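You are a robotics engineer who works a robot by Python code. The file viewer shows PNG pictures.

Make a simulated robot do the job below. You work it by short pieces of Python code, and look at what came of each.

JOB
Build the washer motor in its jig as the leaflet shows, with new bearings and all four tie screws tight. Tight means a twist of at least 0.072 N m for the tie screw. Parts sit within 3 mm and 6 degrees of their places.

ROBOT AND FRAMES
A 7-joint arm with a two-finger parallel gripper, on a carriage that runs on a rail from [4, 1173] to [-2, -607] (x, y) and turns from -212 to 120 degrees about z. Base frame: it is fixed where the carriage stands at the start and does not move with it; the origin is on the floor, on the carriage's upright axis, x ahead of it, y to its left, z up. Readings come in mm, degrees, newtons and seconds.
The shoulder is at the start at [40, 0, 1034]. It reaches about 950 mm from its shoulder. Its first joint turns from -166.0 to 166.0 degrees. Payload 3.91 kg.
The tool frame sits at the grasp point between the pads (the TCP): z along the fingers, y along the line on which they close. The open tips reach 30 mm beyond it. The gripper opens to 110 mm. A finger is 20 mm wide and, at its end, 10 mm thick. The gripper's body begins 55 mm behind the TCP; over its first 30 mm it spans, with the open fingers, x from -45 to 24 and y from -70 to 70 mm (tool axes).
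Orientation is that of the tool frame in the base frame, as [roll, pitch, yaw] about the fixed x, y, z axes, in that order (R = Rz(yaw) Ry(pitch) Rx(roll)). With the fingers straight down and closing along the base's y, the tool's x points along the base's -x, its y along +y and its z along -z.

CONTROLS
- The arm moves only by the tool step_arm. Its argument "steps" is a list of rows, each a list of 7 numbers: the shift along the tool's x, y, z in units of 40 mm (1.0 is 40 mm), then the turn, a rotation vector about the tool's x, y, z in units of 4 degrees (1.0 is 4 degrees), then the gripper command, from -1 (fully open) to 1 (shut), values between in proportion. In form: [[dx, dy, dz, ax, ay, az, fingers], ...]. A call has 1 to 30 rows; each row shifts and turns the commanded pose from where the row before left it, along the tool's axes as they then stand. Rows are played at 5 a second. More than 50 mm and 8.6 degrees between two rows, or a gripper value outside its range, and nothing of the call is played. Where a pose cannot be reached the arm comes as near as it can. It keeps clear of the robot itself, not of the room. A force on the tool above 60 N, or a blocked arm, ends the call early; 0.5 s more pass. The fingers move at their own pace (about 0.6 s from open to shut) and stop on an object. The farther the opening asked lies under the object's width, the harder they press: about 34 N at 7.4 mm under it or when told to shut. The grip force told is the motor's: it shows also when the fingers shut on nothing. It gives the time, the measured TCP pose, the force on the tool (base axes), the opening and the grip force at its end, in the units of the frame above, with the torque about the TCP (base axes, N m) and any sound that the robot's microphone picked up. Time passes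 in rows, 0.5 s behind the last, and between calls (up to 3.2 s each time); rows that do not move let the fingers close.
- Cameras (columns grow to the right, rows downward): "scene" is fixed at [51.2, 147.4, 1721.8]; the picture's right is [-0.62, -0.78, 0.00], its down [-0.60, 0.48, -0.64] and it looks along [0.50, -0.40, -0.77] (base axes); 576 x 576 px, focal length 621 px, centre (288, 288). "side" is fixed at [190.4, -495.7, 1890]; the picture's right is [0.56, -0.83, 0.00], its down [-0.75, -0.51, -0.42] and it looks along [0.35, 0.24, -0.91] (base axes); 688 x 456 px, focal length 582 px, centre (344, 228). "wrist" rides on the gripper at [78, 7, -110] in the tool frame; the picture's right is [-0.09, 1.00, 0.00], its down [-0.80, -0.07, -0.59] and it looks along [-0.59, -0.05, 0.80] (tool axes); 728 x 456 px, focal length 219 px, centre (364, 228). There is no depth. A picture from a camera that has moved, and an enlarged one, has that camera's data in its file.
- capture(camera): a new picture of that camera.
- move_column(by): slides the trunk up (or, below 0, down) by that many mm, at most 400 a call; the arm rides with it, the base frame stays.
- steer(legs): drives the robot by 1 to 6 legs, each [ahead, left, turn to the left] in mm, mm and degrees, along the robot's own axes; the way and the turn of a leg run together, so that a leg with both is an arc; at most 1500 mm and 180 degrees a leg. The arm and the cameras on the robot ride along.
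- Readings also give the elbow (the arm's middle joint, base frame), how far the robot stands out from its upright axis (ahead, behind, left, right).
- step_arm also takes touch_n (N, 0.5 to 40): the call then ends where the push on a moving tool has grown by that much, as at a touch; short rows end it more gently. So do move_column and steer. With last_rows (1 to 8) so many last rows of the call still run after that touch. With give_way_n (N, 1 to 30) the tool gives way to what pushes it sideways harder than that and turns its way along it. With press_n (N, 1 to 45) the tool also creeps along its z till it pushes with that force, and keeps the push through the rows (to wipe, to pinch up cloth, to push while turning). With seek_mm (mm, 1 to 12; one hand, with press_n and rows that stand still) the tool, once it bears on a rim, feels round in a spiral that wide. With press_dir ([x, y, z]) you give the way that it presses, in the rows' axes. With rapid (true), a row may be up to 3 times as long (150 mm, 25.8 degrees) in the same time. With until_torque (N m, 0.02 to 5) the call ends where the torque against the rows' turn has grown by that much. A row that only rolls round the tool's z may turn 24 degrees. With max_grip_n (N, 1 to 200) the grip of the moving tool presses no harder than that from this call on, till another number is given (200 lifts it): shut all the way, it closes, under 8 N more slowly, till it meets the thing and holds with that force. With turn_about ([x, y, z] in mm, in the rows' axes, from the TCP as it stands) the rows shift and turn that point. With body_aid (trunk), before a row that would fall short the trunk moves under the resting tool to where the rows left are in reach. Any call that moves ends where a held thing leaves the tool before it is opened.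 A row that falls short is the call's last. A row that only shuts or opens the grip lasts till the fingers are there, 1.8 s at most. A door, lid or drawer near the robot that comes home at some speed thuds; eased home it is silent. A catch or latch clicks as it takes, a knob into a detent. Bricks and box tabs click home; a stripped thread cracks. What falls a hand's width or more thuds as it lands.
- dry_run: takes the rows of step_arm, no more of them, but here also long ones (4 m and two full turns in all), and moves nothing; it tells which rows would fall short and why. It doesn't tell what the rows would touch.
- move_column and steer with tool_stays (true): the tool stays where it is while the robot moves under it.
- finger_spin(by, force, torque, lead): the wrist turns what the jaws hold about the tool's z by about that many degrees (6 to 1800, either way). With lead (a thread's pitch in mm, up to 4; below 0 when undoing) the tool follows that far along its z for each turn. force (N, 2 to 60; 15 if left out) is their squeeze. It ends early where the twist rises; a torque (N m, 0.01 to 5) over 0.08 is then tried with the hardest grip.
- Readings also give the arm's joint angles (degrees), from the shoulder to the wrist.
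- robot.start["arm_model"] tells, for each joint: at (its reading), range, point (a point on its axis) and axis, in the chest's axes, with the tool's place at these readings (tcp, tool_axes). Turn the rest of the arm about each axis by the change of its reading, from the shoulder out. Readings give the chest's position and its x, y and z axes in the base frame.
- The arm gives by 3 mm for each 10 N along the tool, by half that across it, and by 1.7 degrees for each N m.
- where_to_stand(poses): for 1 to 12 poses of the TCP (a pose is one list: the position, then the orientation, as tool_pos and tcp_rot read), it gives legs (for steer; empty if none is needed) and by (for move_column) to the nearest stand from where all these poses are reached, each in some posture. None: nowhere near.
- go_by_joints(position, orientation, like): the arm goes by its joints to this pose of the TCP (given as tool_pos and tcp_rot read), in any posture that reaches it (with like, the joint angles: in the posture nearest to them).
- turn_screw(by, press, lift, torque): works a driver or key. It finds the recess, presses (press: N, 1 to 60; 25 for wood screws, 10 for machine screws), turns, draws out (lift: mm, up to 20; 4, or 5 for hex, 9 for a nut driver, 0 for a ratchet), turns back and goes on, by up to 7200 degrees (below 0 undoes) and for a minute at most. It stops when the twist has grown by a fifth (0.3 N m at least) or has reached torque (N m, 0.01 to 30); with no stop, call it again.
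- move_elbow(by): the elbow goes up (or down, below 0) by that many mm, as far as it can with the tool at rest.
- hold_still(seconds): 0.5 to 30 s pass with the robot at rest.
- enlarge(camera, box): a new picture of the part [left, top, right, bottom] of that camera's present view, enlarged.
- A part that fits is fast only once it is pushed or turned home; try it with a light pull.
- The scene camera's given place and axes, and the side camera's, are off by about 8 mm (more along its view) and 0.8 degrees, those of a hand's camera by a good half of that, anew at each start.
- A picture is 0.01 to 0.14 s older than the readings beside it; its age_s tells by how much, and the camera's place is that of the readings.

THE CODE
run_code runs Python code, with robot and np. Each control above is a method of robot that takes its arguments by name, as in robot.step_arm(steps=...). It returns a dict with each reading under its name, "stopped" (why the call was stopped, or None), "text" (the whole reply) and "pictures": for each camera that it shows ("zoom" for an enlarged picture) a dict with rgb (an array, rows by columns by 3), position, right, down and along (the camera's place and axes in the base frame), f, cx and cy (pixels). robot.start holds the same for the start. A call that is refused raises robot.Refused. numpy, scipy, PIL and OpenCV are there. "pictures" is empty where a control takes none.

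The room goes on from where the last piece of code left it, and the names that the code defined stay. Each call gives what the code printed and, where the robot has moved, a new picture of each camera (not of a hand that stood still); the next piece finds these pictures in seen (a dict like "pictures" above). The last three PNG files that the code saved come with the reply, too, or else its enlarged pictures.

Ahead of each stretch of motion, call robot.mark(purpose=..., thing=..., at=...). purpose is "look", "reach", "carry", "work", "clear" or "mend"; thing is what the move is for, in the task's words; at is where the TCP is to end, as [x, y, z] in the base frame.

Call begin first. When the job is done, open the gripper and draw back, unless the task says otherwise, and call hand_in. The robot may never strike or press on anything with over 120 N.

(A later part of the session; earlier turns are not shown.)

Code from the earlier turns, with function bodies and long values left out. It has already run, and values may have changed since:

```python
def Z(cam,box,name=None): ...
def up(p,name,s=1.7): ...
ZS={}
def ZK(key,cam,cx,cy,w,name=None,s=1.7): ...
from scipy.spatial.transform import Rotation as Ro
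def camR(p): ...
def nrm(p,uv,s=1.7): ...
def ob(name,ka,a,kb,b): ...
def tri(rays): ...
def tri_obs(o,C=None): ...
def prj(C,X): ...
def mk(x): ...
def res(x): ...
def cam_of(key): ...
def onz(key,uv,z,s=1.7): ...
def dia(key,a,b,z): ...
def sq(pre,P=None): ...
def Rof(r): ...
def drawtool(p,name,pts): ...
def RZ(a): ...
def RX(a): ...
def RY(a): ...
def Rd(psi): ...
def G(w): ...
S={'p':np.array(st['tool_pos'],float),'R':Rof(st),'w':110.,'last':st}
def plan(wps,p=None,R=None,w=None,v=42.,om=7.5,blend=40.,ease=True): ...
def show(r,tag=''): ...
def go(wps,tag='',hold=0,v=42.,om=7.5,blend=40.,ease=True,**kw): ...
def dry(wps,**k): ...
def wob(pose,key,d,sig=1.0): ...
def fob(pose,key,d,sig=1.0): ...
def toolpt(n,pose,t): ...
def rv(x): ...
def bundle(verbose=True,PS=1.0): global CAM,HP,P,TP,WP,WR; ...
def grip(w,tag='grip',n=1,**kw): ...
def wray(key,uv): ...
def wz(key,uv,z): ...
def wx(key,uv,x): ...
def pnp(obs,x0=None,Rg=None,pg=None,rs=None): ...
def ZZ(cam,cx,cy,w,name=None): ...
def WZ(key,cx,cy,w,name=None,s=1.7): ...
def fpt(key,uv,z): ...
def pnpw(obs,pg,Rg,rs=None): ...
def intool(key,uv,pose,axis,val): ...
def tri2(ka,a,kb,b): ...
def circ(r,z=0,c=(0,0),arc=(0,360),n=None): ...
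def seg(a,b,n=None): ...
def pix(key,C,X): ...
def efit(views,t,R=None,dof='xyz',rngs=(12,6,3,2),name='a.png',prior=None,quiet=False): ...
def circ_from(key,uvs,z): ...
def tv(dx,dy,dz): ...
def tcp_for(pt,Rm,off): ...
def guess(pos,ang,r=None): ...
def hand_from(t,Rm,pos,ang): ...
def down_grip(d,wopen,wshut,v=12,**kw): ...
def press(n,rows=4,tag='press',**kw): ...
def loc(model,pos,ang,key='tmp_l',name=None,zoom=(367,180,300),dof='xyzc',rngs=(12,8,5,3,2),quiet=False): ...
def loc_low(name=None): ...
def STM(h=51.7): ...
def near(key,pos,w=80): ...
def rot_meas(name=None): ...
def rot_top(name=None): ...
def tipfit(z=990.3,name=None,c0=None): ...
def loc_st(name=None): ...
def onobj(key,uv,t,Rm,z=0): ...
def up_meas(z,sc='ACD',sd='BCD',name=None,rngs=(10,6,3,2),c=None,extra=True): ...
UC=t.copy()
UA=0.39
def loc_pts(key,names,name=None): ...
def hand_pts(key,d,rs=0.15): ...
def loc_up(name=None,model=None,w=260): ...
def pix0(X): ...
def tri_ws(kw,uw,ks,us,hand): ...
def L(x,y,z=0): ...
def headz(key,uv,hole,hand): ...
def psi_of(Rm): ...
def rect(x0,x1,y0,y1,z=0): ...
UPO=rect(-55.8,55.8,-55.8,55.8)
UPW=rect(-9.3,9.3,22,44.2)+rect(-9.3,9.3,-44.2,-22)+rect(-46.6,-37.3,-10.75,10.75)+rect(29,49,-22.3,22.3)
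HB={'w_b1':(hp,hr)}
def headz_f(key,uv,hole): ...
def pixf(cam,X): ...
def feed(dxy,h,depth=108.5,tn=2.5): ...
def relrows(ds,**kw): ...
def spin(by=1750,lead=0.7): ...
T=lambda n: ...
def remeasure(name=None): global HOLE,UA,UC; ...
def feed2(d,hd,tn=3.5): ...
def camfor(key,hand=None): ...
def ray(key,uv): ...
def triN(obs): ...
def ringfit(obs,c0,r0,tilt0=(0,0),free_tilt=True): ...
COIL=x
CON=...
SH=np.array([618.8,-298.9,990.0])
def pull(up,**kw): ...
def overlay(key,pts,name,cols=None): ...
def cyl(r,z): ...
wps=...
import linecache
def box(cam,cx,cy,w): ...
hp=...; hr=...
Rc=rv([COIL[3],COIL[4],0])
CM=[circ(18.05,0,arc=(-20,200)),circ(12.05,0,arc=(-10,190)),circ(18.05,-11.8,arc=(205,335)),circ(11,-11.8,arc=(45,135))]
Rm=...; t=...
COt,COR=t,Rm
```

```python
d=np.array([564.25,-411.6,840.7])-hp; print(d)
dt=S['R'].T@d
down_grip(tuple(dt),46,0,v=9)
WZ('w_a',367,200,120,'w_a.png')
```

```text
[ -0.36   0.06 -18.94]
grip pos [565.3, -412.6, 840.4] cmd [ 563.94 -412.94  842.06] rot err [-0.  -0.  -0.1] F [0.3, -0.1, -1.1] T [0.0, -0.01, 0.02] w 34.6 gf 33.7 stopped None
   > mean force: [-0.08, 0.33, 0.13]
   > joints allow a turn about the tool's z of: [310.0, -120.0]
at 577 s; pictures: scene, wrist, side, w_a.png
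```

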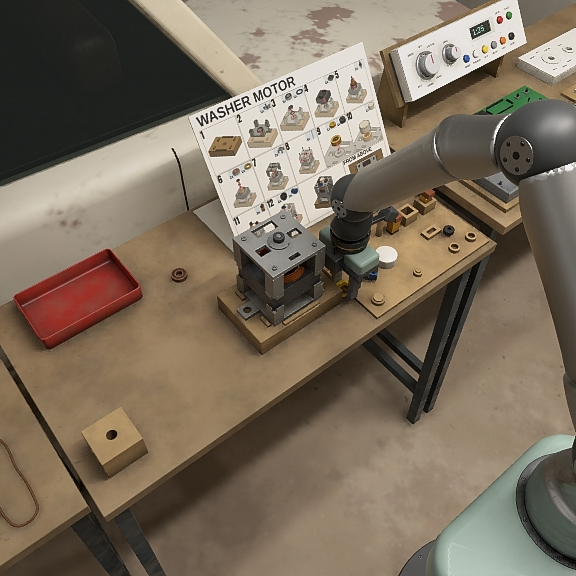

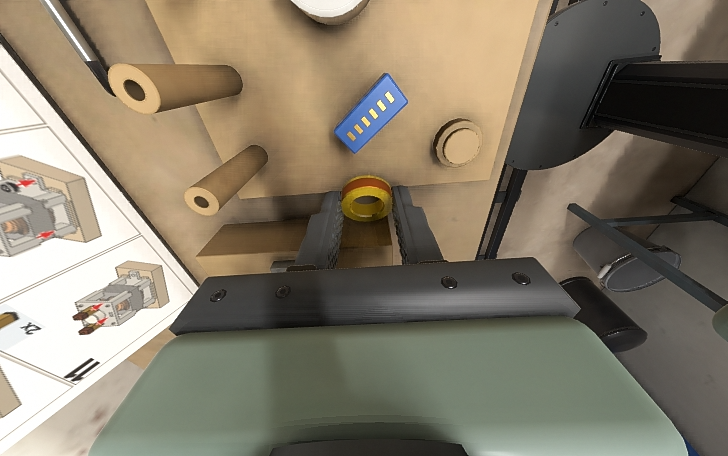

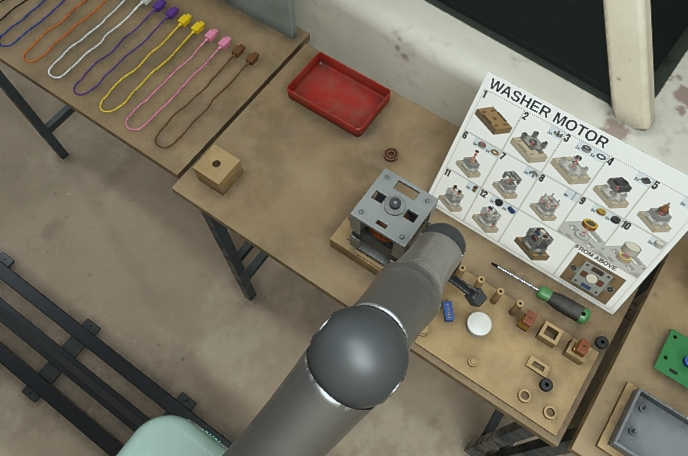

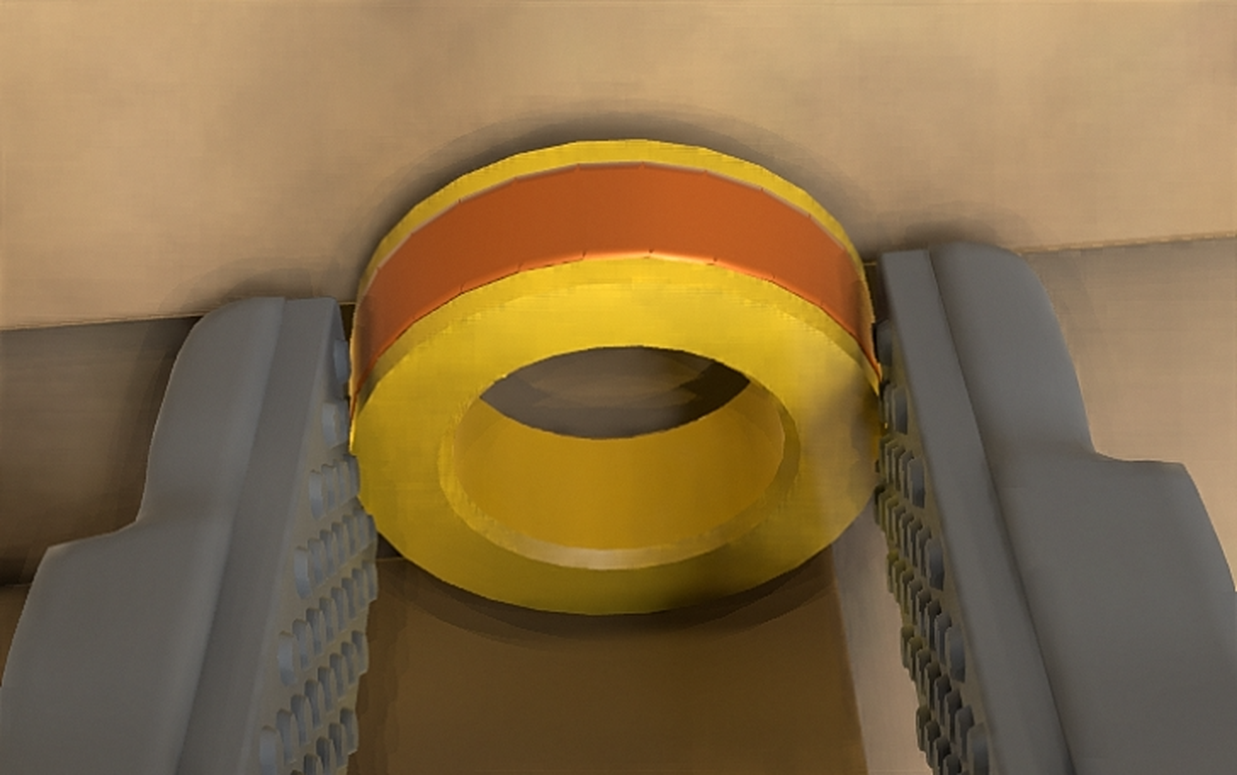

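```python
hp1=np.array([564.25,-411.6,840.7]); hr1=hr
t0=hr1.T@(COt-hp1); R0=hr1.T@COR
CMW=[circ(18.05,0,arc=(15,165)),circ(12.05,0,arc=(-10,190)),circ(18.05,-12,arc=(205,335)),circ(12.0,0,arc=(230,310))]
t,Rm=efit([('w_a',CMW)],t0,R0,'xyzab',rngs=(14,8,4,2),name='a.png',prior=[2,2,0.3,1,1,1]); print(t0,t)
CT,CR=t,Rm
nz=S['R']@CR[:,2]; print('coil axis',nz)
def level(Rh,ax):
    n=Rh@ax; v=np.cross(n,[0,0,1]); a=np.degrees(np.arcsin(np.linalg.norm(v))); return rv(v/np.linalg.norm(v)*a)@Rh
Rp=level(Rd(90),CR[:,2]); print(np.degrees(Ro.from_matrix(Rp@Rd(90).T).as_rotvec()))
tgt=np.array([SH[0],SH[1],1009.5])-Rp@CT; print(tgt)
for x_,y_ in((10,18),(-10,18)): print('tip corner over coil bottom',CR[:,2]@(np.array([x_,y_,30])-CT)+12)
robot.mark(purpose='carry',thing='coil',at=list(map(float,tgt-[0,0,19])))
p=S['p'].copy()
wps=[(p+[0,-3,12],None,0),(p+[0,-4,60],None,0),(np.array([p[0]+2,p[1]-6,1046.]),rv([12,0,0])@Rd(90),0),(tgt+[-8,-14,16],Rp,0),(tgt,Rp,0)]
dry(wps)
go(wps,'coil over',hold=1,v=36)
hp,hr=loc_up('b.png',model=UPO+UPW,w=330)
WZ('w_a',367,200,120,'w_a.png')
u=pixf('scene',SH+[0,0,6]); ZK('sc_t','scene',u[0],u[1],56,'sc_t.png')
```

```text
fit [-0.59  0.03 22.57] rot [-0.03 -0.5  -0.  ] inl 116 / 139
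[-0.69  0.15 22.02] [-0.59  0.03 22.57]
coil axis [-0.    0.36  0.93]
[20.53 21.38  0.  ]
[ 627.43 -298.25 1030.36]
tip corner over coil bottom 1.3008340718097706
tip corner over coil bottom 8.481643054682367
19 every row is in reach
coil over pos [629.3, -299.0, 1029.4] cmd [ 627.43 -298.25 1030.36] rot err [ 0.12 -0.13  0.19] F [-0.1, 0.5, -0.4] T [-0.02, 0.0, -0.02] w 34.6 gf 34.0 stopped None
   > joints allow a turn about the tool's z of: [360.0, -10.0]
fit [12.81  0.05 54.78] rot [-0.    0.   -0.05] inl 247 / 348
hand [ 626.5  -298.41 1030.49] read [629.3, -299.0, 1029.4]
at 581 s; pictures: scene, wrist, side, b.png, w_a.png, sc_t.png
```

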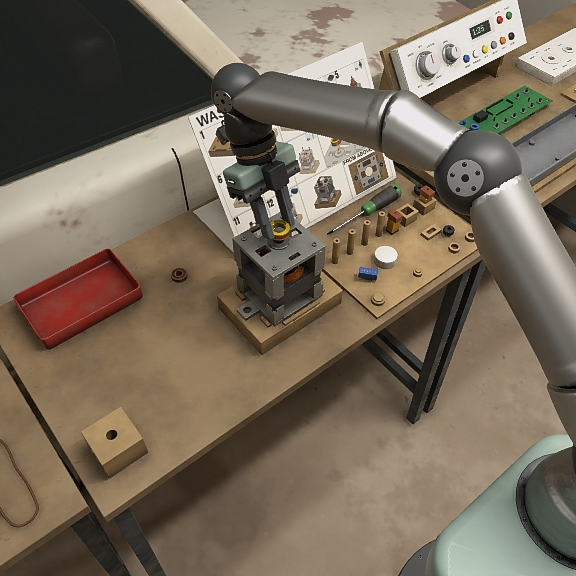

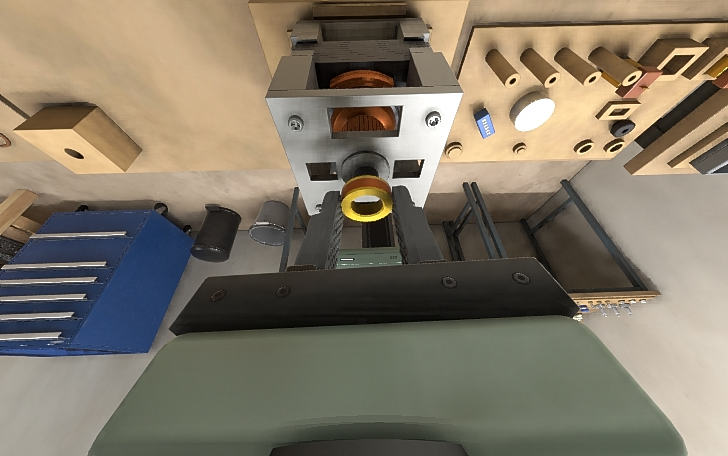

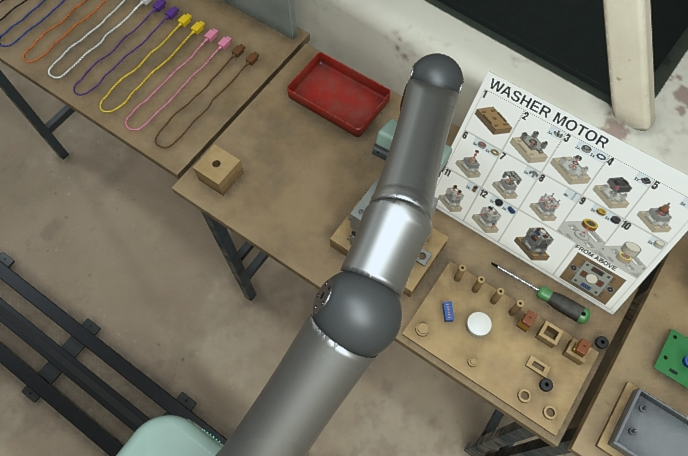

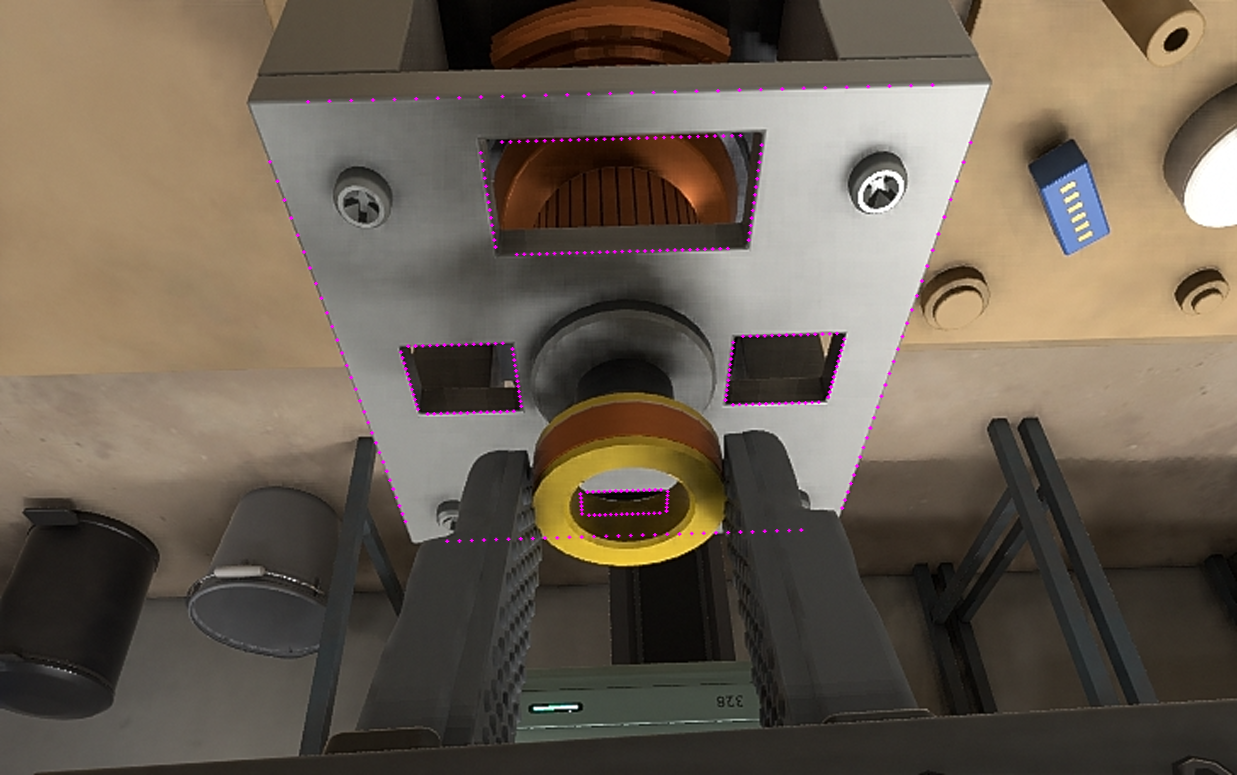

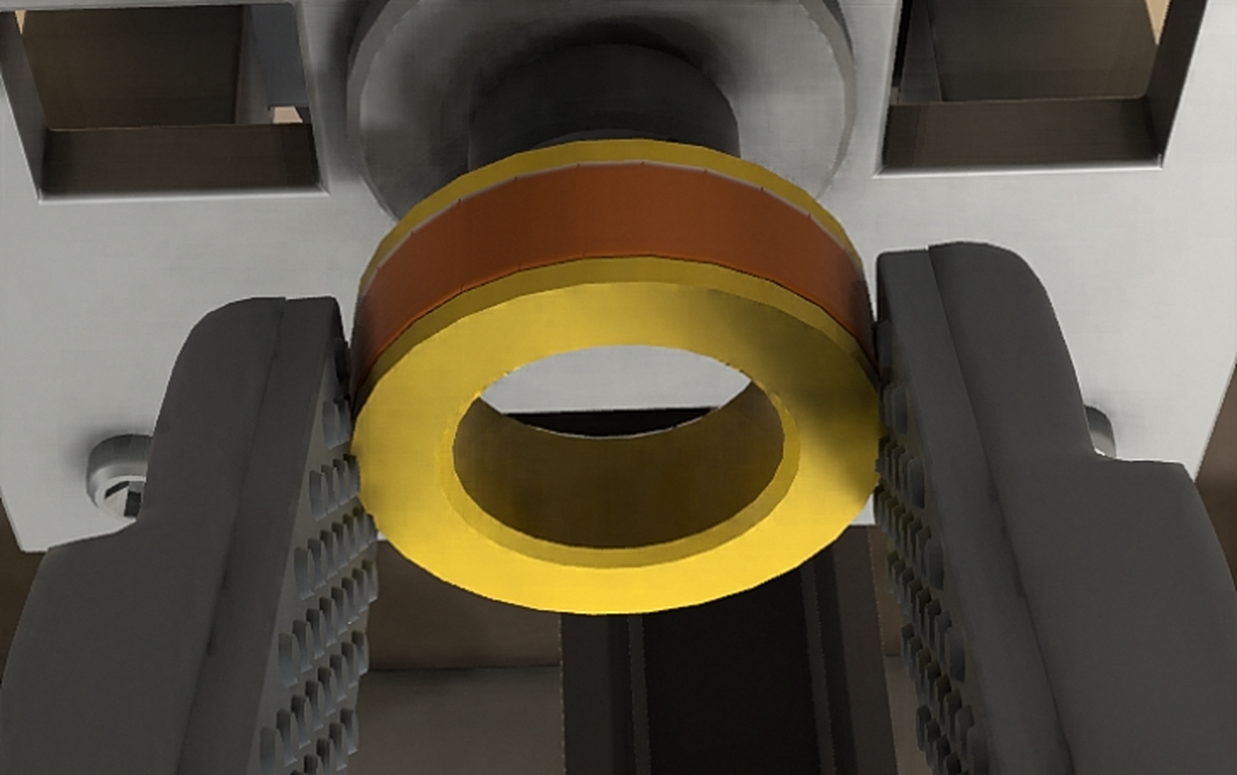

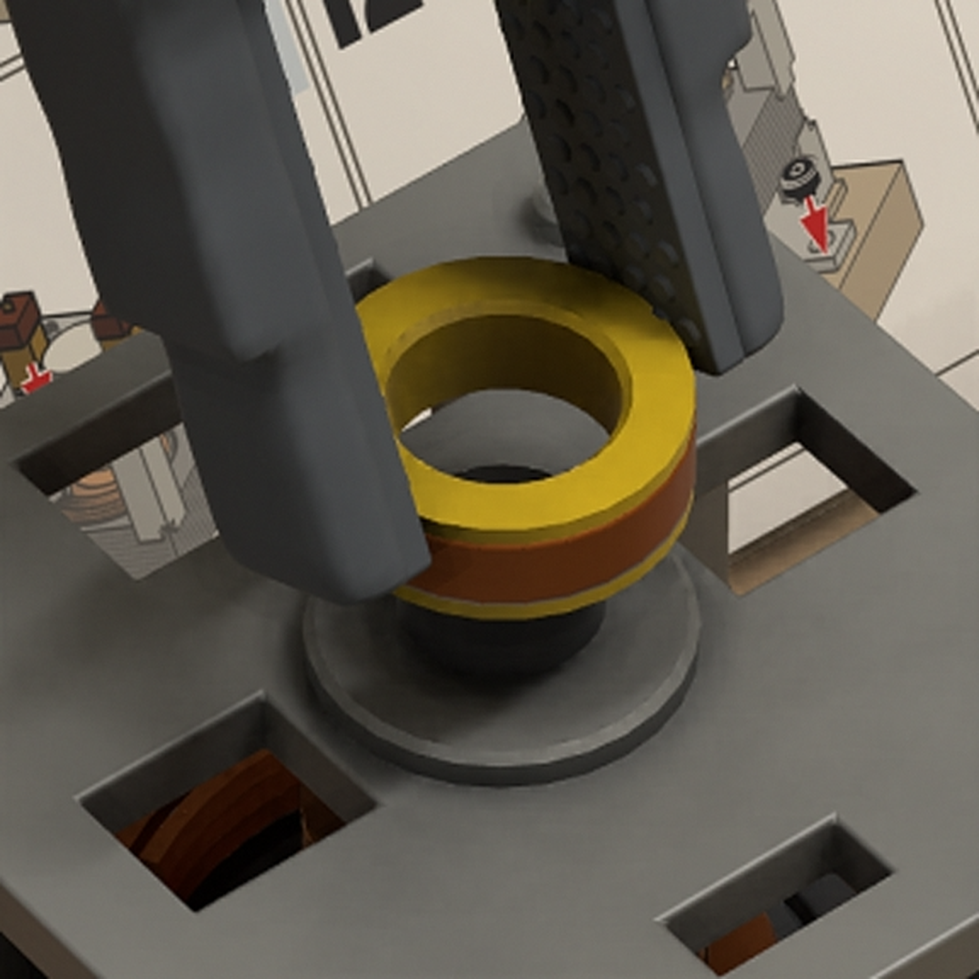

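```python
R0=np.diag([-1.,1,-1]); print(Rd(90).round(2))
print('by wrist',hp+hr@CT, hr@CR[:,2])
a0=near('sc_t',SH,80); a1=(a0[0]+150,a0[0]+150+130)
t,Rm=efit([('sc_t',[circ(18.05,0,arc=(-10,75)),circ(18.05,0,arc=(150,260)),circ(12.05,0,arc=(-120,100)),circ(18.05,-12,arc=(140,225))])],hp+hr@CT,np.eye(3),'xyab',rngs=(10,6,3,2),name='a.png',prior=[2,2,1,2,2,1])
print(t-SH)
ZK('sc_h1','scene',280,255,96)
tt,RR=efit([('sc_h1',UPO[0:1]+UPO[2:]+UPW[:4]+UPW[8:12])],UC,RZ(UA),'xyc',rngs=(4,2),name=None)
```

```text
[[-0. -1.  0.]
 [-1.  0.  0.]
 [ 0.  0. -1.]]
by wrist [ 617.89 -298.99 1009.63] [-0. -0.  1.]
fit [ 617.93 -298.43 1009.63] rot [7.12 0.66 0.05] inl 48 / 124
[-0.87  0.47 19.63]
fit [ 618.79 -298.68  974.75] rot [ 0.   0.  -0.1] inl 163 / 182
at 581 s; pictures: a.png
```

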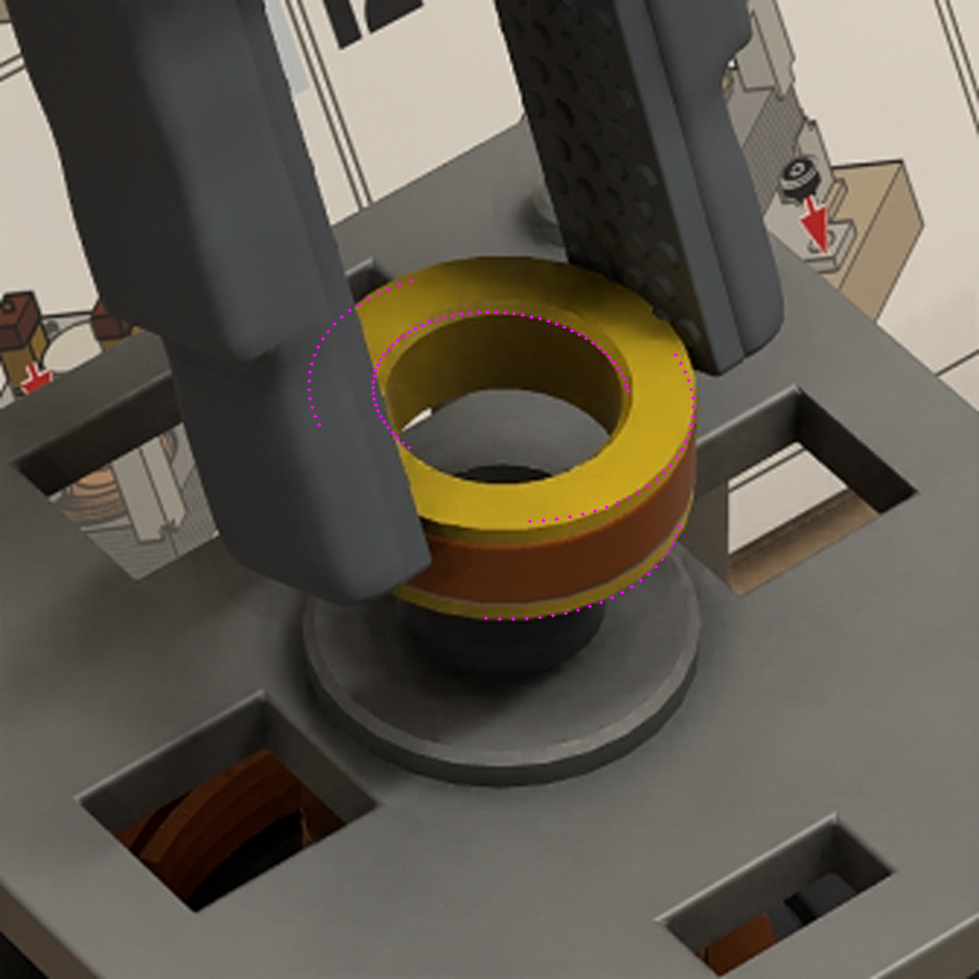

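```python
Xc=hp+hr@CT
for z in (1009,1009.6,1010.2):
    print(circ_from('sc_t',[(500,256),(695,390),(510,530),(610,276),(630,496),(400,277)],z),circ_from('sc_t',[(500,301),(633,390),(500,484),(420,462)],z))
overlay('sc_t',[circ(18.05,0)[0]+Xc,circ(12.05,0)[0]+Xc,circ(18.05,-12)[0]+Xc,circ(18.65,-15.25)[0]+SH, circ(10,-9.3)[0]+SH],'a.png')
```

```text
(array([ 618.74, -299.2 , 1009.  ]), np.float64(18.171624892149154)) (array([ 618.59, -299.26, 1009.  ]), np.float64(12.08993314751299))
(array([ 618.26, -298.83, 1009.6 ]), np.float64(18.156513115121268)) (array([ 618.11, -298.9 , 1009.6 ]), np.float64(12.079878990273224))
(array([ 617.78, -298.47, 1010.2 ]), np.float64(18.141401338129782)) (array([ 617.63, -298.53, 1010.2 ]), np.float64(12.06982483305471))
at 581 s; pictures: a.png
```

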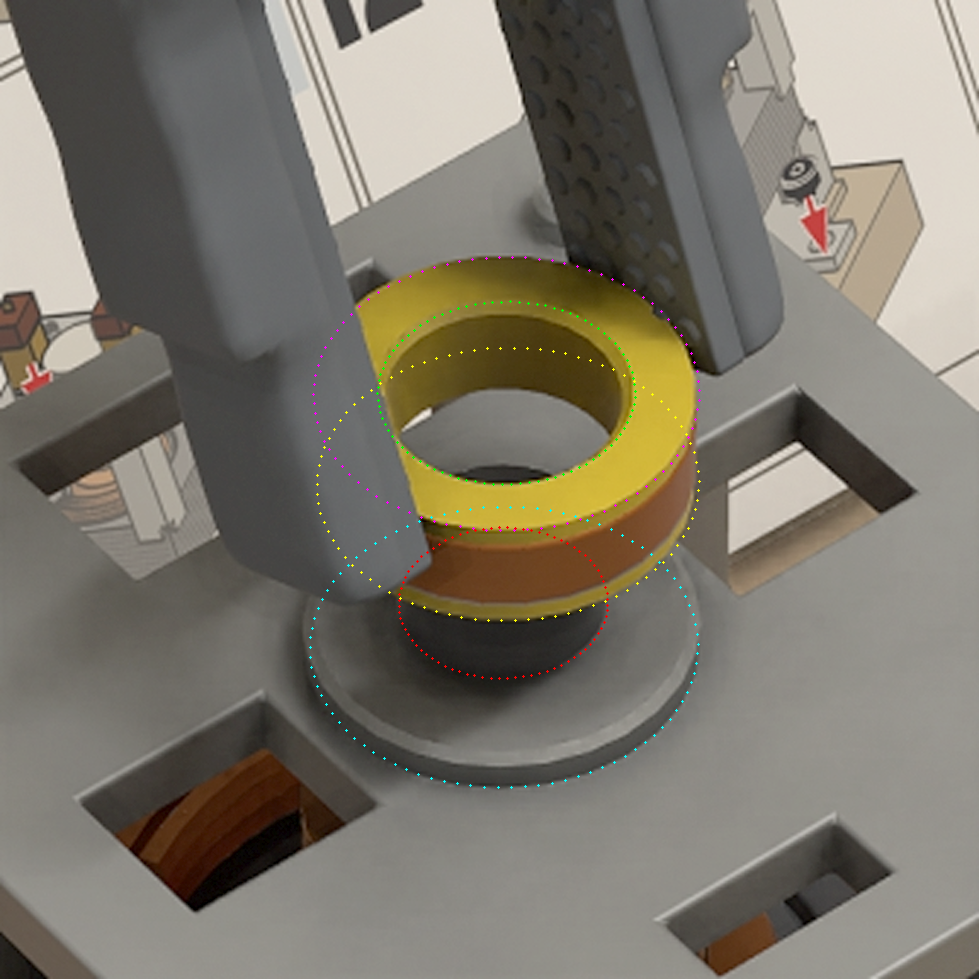

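```python
r=relrows([(0.75,0.15,-3.5),(0,0,-2.5),(0,0,-2),(0,0,-2),(0,0,-2.5),(0,0,-2.5),(0,0,-2),(0,0,-1.5),(0,0,-1.5),(0,0,-1.5)],touch_n=4)
hp,hr=loc_up(None,model=UPO+UPW,w=330); print('coil',hp+hr@CT-SH)
WZ('w_a',367,200,120,'w_a.png')
u=pixf('scene',SH+[0,0,0]); ZK('sc_t','scene',u[0],u[1],56,'sc_t.png')
```

```text
rel pos [628.4, -297.6, 1010.9] cmd [ 628.4 -297.6 1010.9] rot err [ 0.03 -0.14  0.23] F [0.6, 0.9, -0.2] T [0.04, 0.03, 0.01] w 34.6 gf 34.2 stopped stopped in row 10: the force on the tool changed by as much as was asked; the commanded pose now lies on the row's line, as far along as the tool got
   > joints allow a turn about the tool's z of: [360.0, -10.0]
   > stopped in row 10: the force on the tool changed by as much as was asked; the commanded pose now lies on the row's line, as far along as the tool got
fit [ 5.8   0.87 37.38] rot [ 0.    0.   -0.16] inl 254 / 348
hand [ 626.75 -297.47 1011.73] read [628.4, -297.6, 1010.9]
coil [-0.66  0.81  0.87]
at 584 s; pictures: scene, wrist, side, w_a.png, sc_t.png
```

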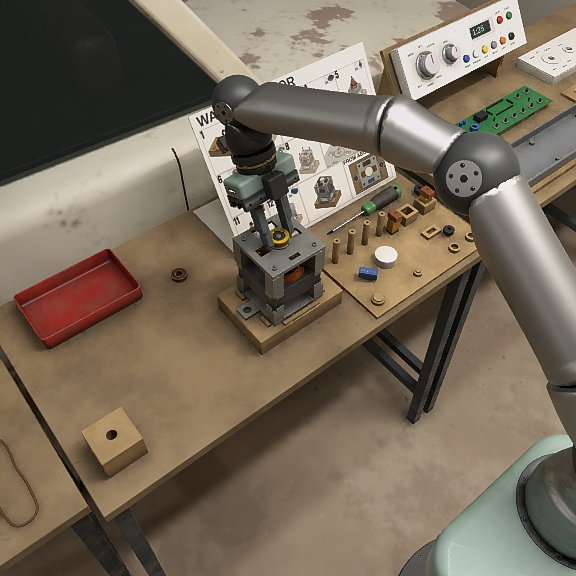

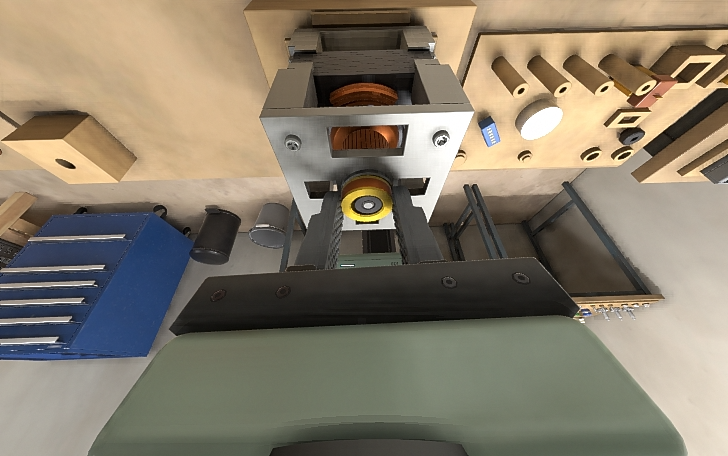

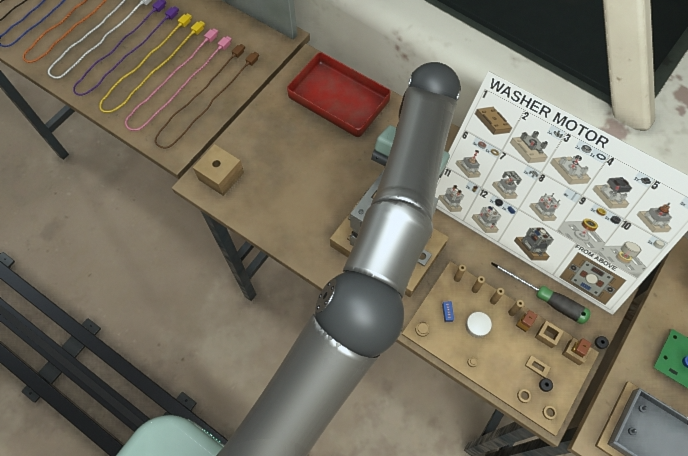

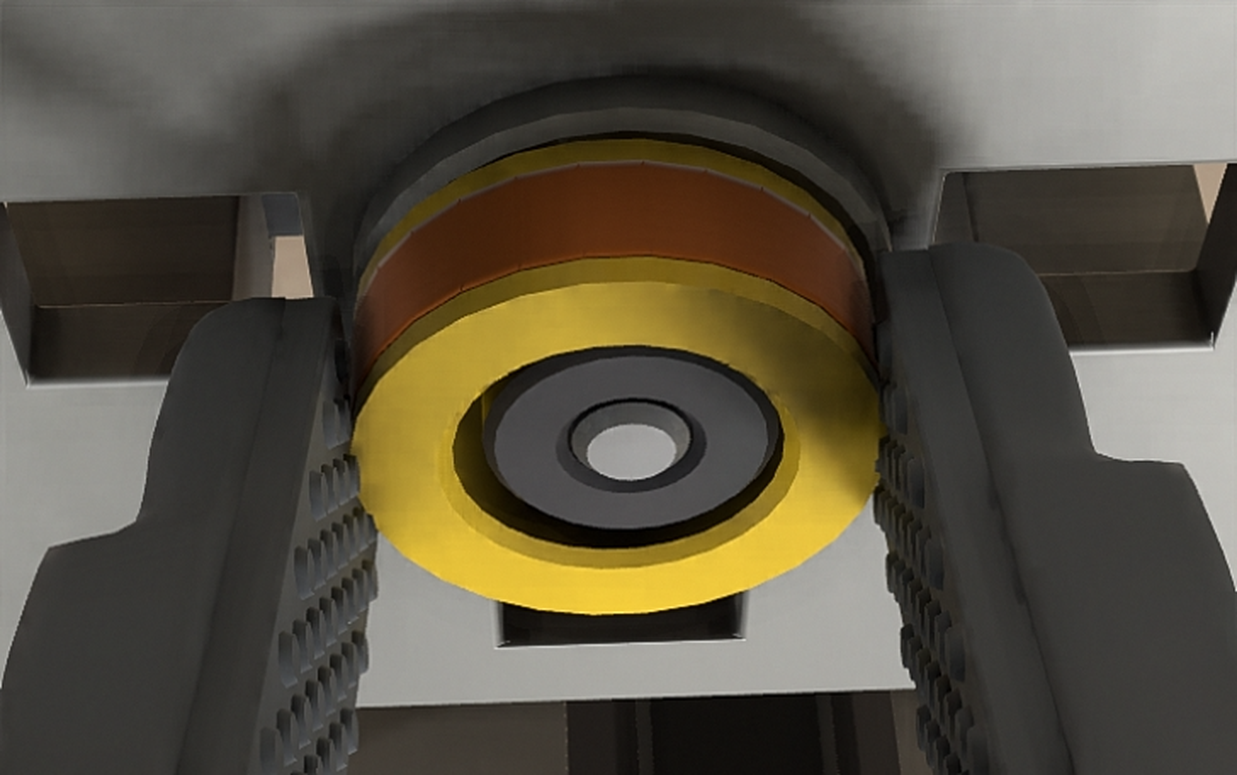

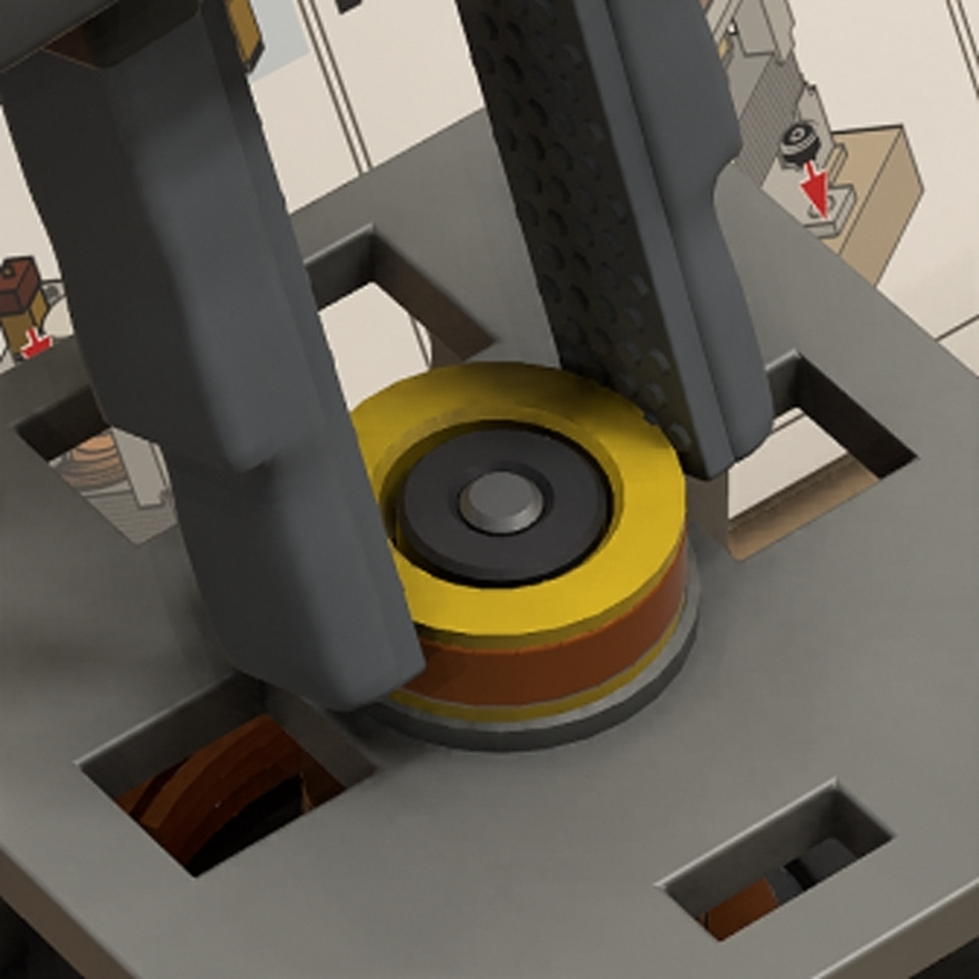

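```python
robot.mark(purpose='work',thing='coil',at=[627.3,-298.4,1011.3])
rows=[[*map(float,S['R'].T@np.array([0.55,-0.95,0])/40),0,0,0,G(0)]]+[[0,0,0,0,0,0,G(0)]]*4
r=robot.step_arm(steps=rows,press_n=8,press_dir=list(map(float,S['R'].T@[0,0,-1]))); S['p']=np.array(r['tool_pos'],float); show(r,'press')
hp,hr=loc_up(None,model=UPO+UPW,w=330); print('coil',hp+hr@CT-SH)
WZ('w_a',367,200,120,'w_a.png')
u=pixf('scene',SH+[0,0,0]); ZK('sc_t','scene',u[0],u[1],56,'sc_t.png')
```

```text
press pos [628.6, -297.6, 1010.7] cmd [ 628.6 -297.6 1010.7] rot err [0.11 0.07 0.09] F [-0.4, 1.3, 9.1] T [-0.02, 0.23, -0.04] w 34.6 gf 34.3 stopped None
   > mean force: [-0.23, 1.18, 8.1]
   > joints allow a turn about the tool's z of: [360.0, -10.0]
fit [ 5.68  0.81 37.35] rot [-0.  -0.  -0.1] inl 256 / 348
hand [ 627.   -297.59 1011.63] read [628.6, -297.6, 1010.7]
coil [-0.49  0.74  0.8 ]
at 585 s; pictures: scene, wrist, side, w_a.png, sc_t.png
```

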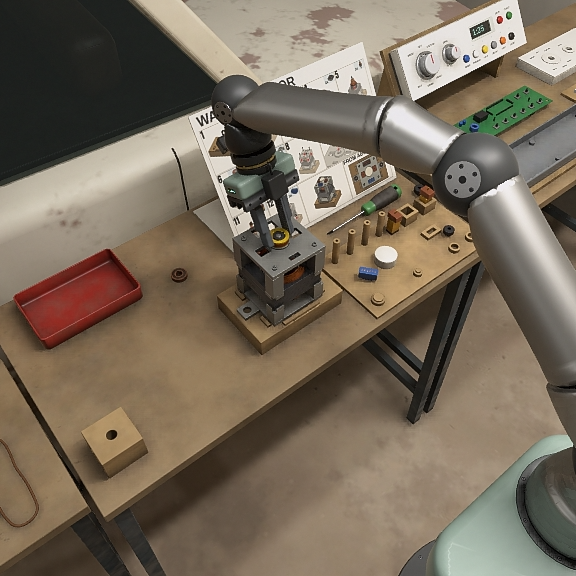

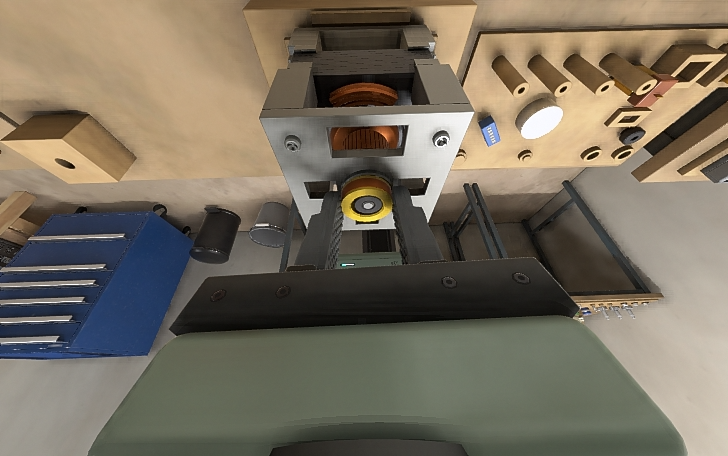

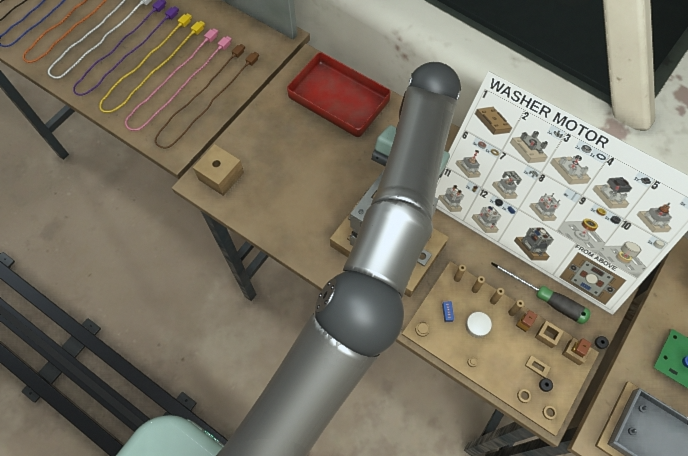

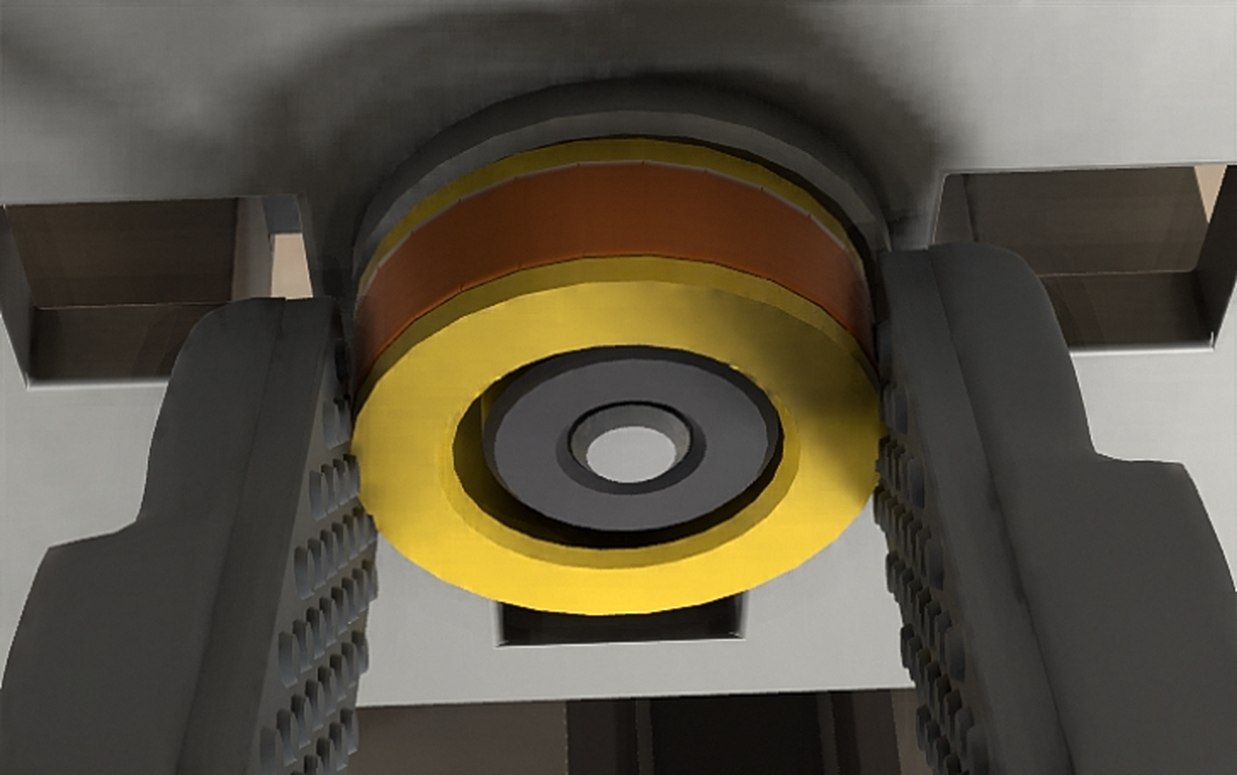

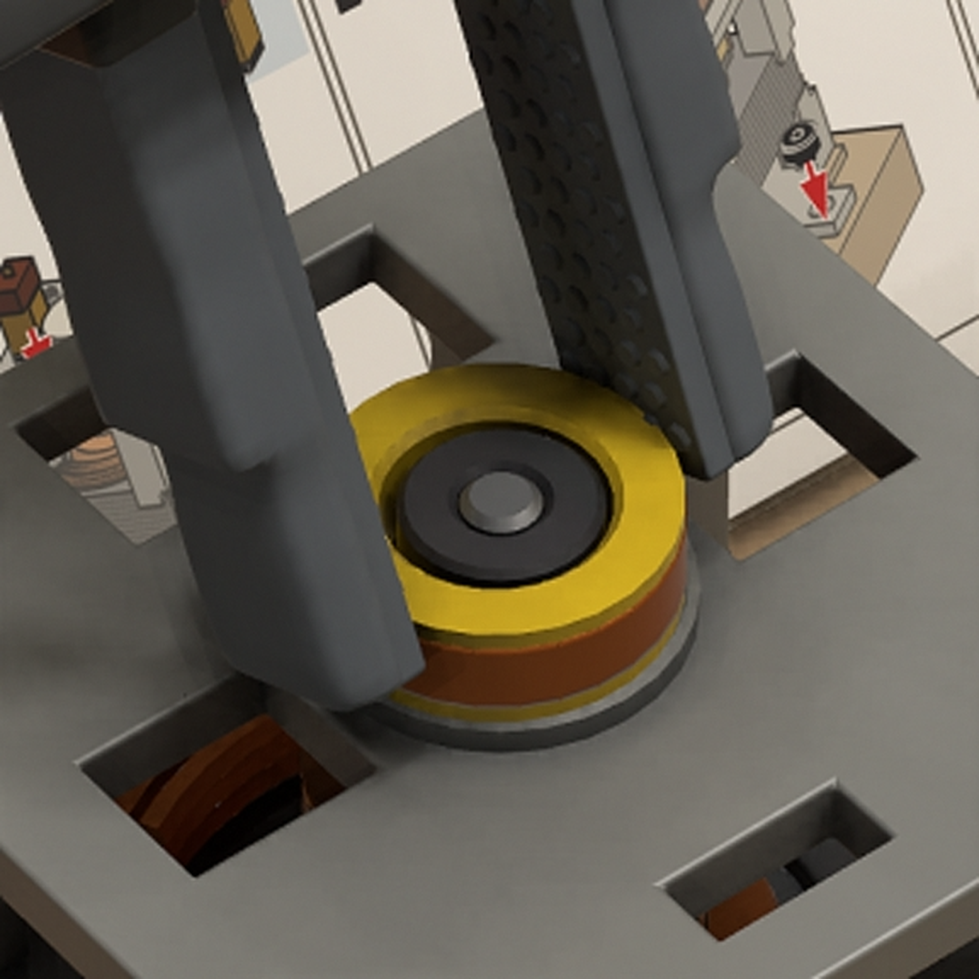

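```python
r=relrows([(0,0,2.7),(0,0,2.7),(0,0,0),(0,0,0)])
hp,hr=loc_up(None,model=UPO+UPW,w=330); d=hp+hr@CT-SH; print('coil',d)
WZ('w_a',367,200,120,'w_a.png')
```

```text
rel pos [630.8, -297.9, 1012.1] cmd [ 628.6 -297.6 1016.1] rot err [0.1  0.17 0.09] F [-0.1, -0.3, 0.1] T [0.0, 0.03, -0.02] w 34.6 gf 34.1 stopped None
   > mean force: [-0.01, 0.14, -0.36]
   > joints allow a turn about the tool's z of: [360.0, -10.0]
fit [ 5.86  0.04 39.45] rot [ 0.    0.   -0.08] inl 252 / 348
hand [ 627.7  -298.32 1013.64] read [630.8, -297.9, 1012.1]
coil [0.17 0.01 2.82]
at 586 s; pictures: scene, wrist, side, w_a.png
```

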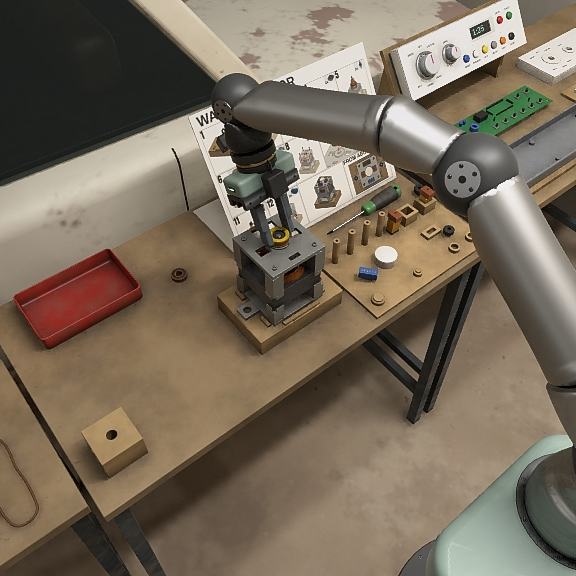

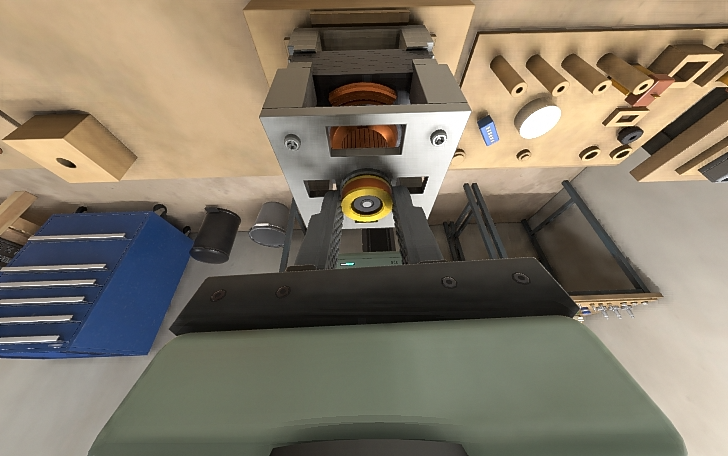

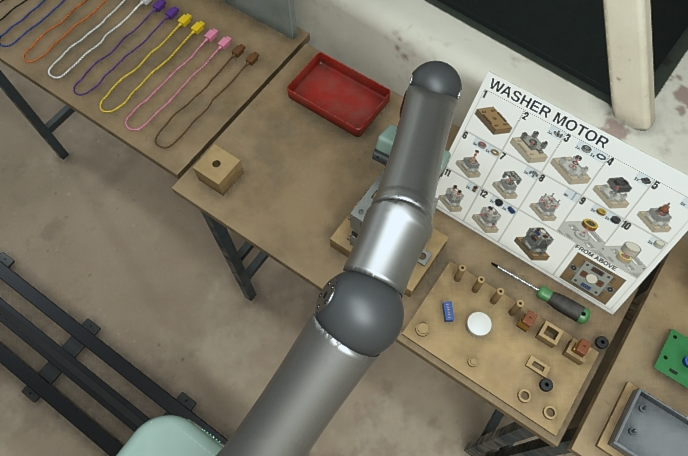

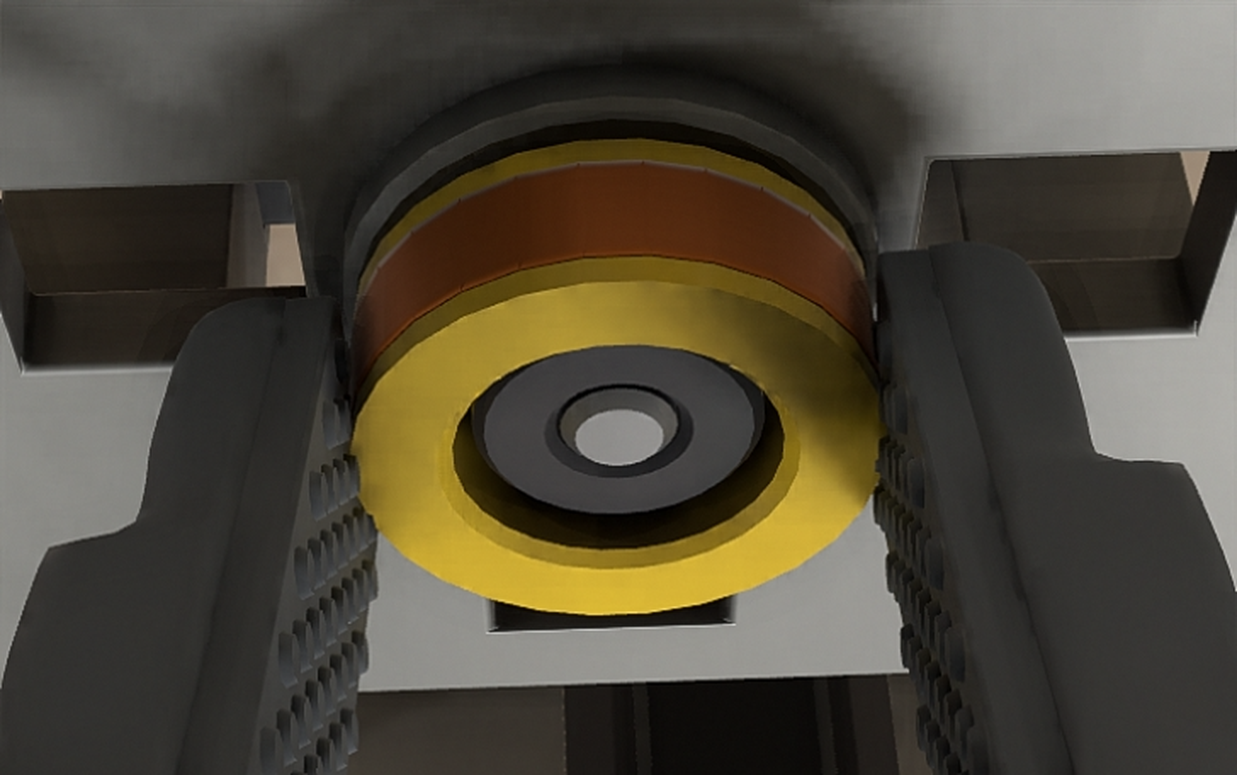

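```python
r=robot.step_arm(steps=[[0,0,0,0,0,0,G(0)]]*7,press_n=14,press_dir=list(map(float,S['R'].T@[0,0,-1]))); S['p']=np.array(r['tool_pos'],float); show(r,'press')
hp,hr=loc_up(None,model=UPO+UPW,w=330); print('coil',hp+hr@CT-SH)
WZ('w_a',367,200,120,'w_a.png')
ZK('sc_k','scene',400,240,96,'sc_k.png'); ZK('sd_k','side',480,325,120,'sd_k.png')
```

```text
press pos [629.4, -297.6, 1011.3] cmd [ 629.4 -297.6 1011.3] rot err [0.1  0.17 0.09] F [0.7, 0.8, 14.7] T [-0.07, 0.12, 0.04] w 34.6 gf 33.9 stopped None
   > mean force: [0.5, 0.06, 11.91]
   > joints allow a turn about the tool's z of: [360.0, -10.0]
fit [ 5.04  0.39 37.52] rot [-0.   -0.   -0.09] inl 253 / 348
hand [ 627.74 -297.96 1011.54] read [629.4, -297.6, 1011.3]
coil [0.22 0.36 0.72]
at 588 s; pictures: scene, wrist, side, w_a.png, sc_k.png, sd_k.png
```

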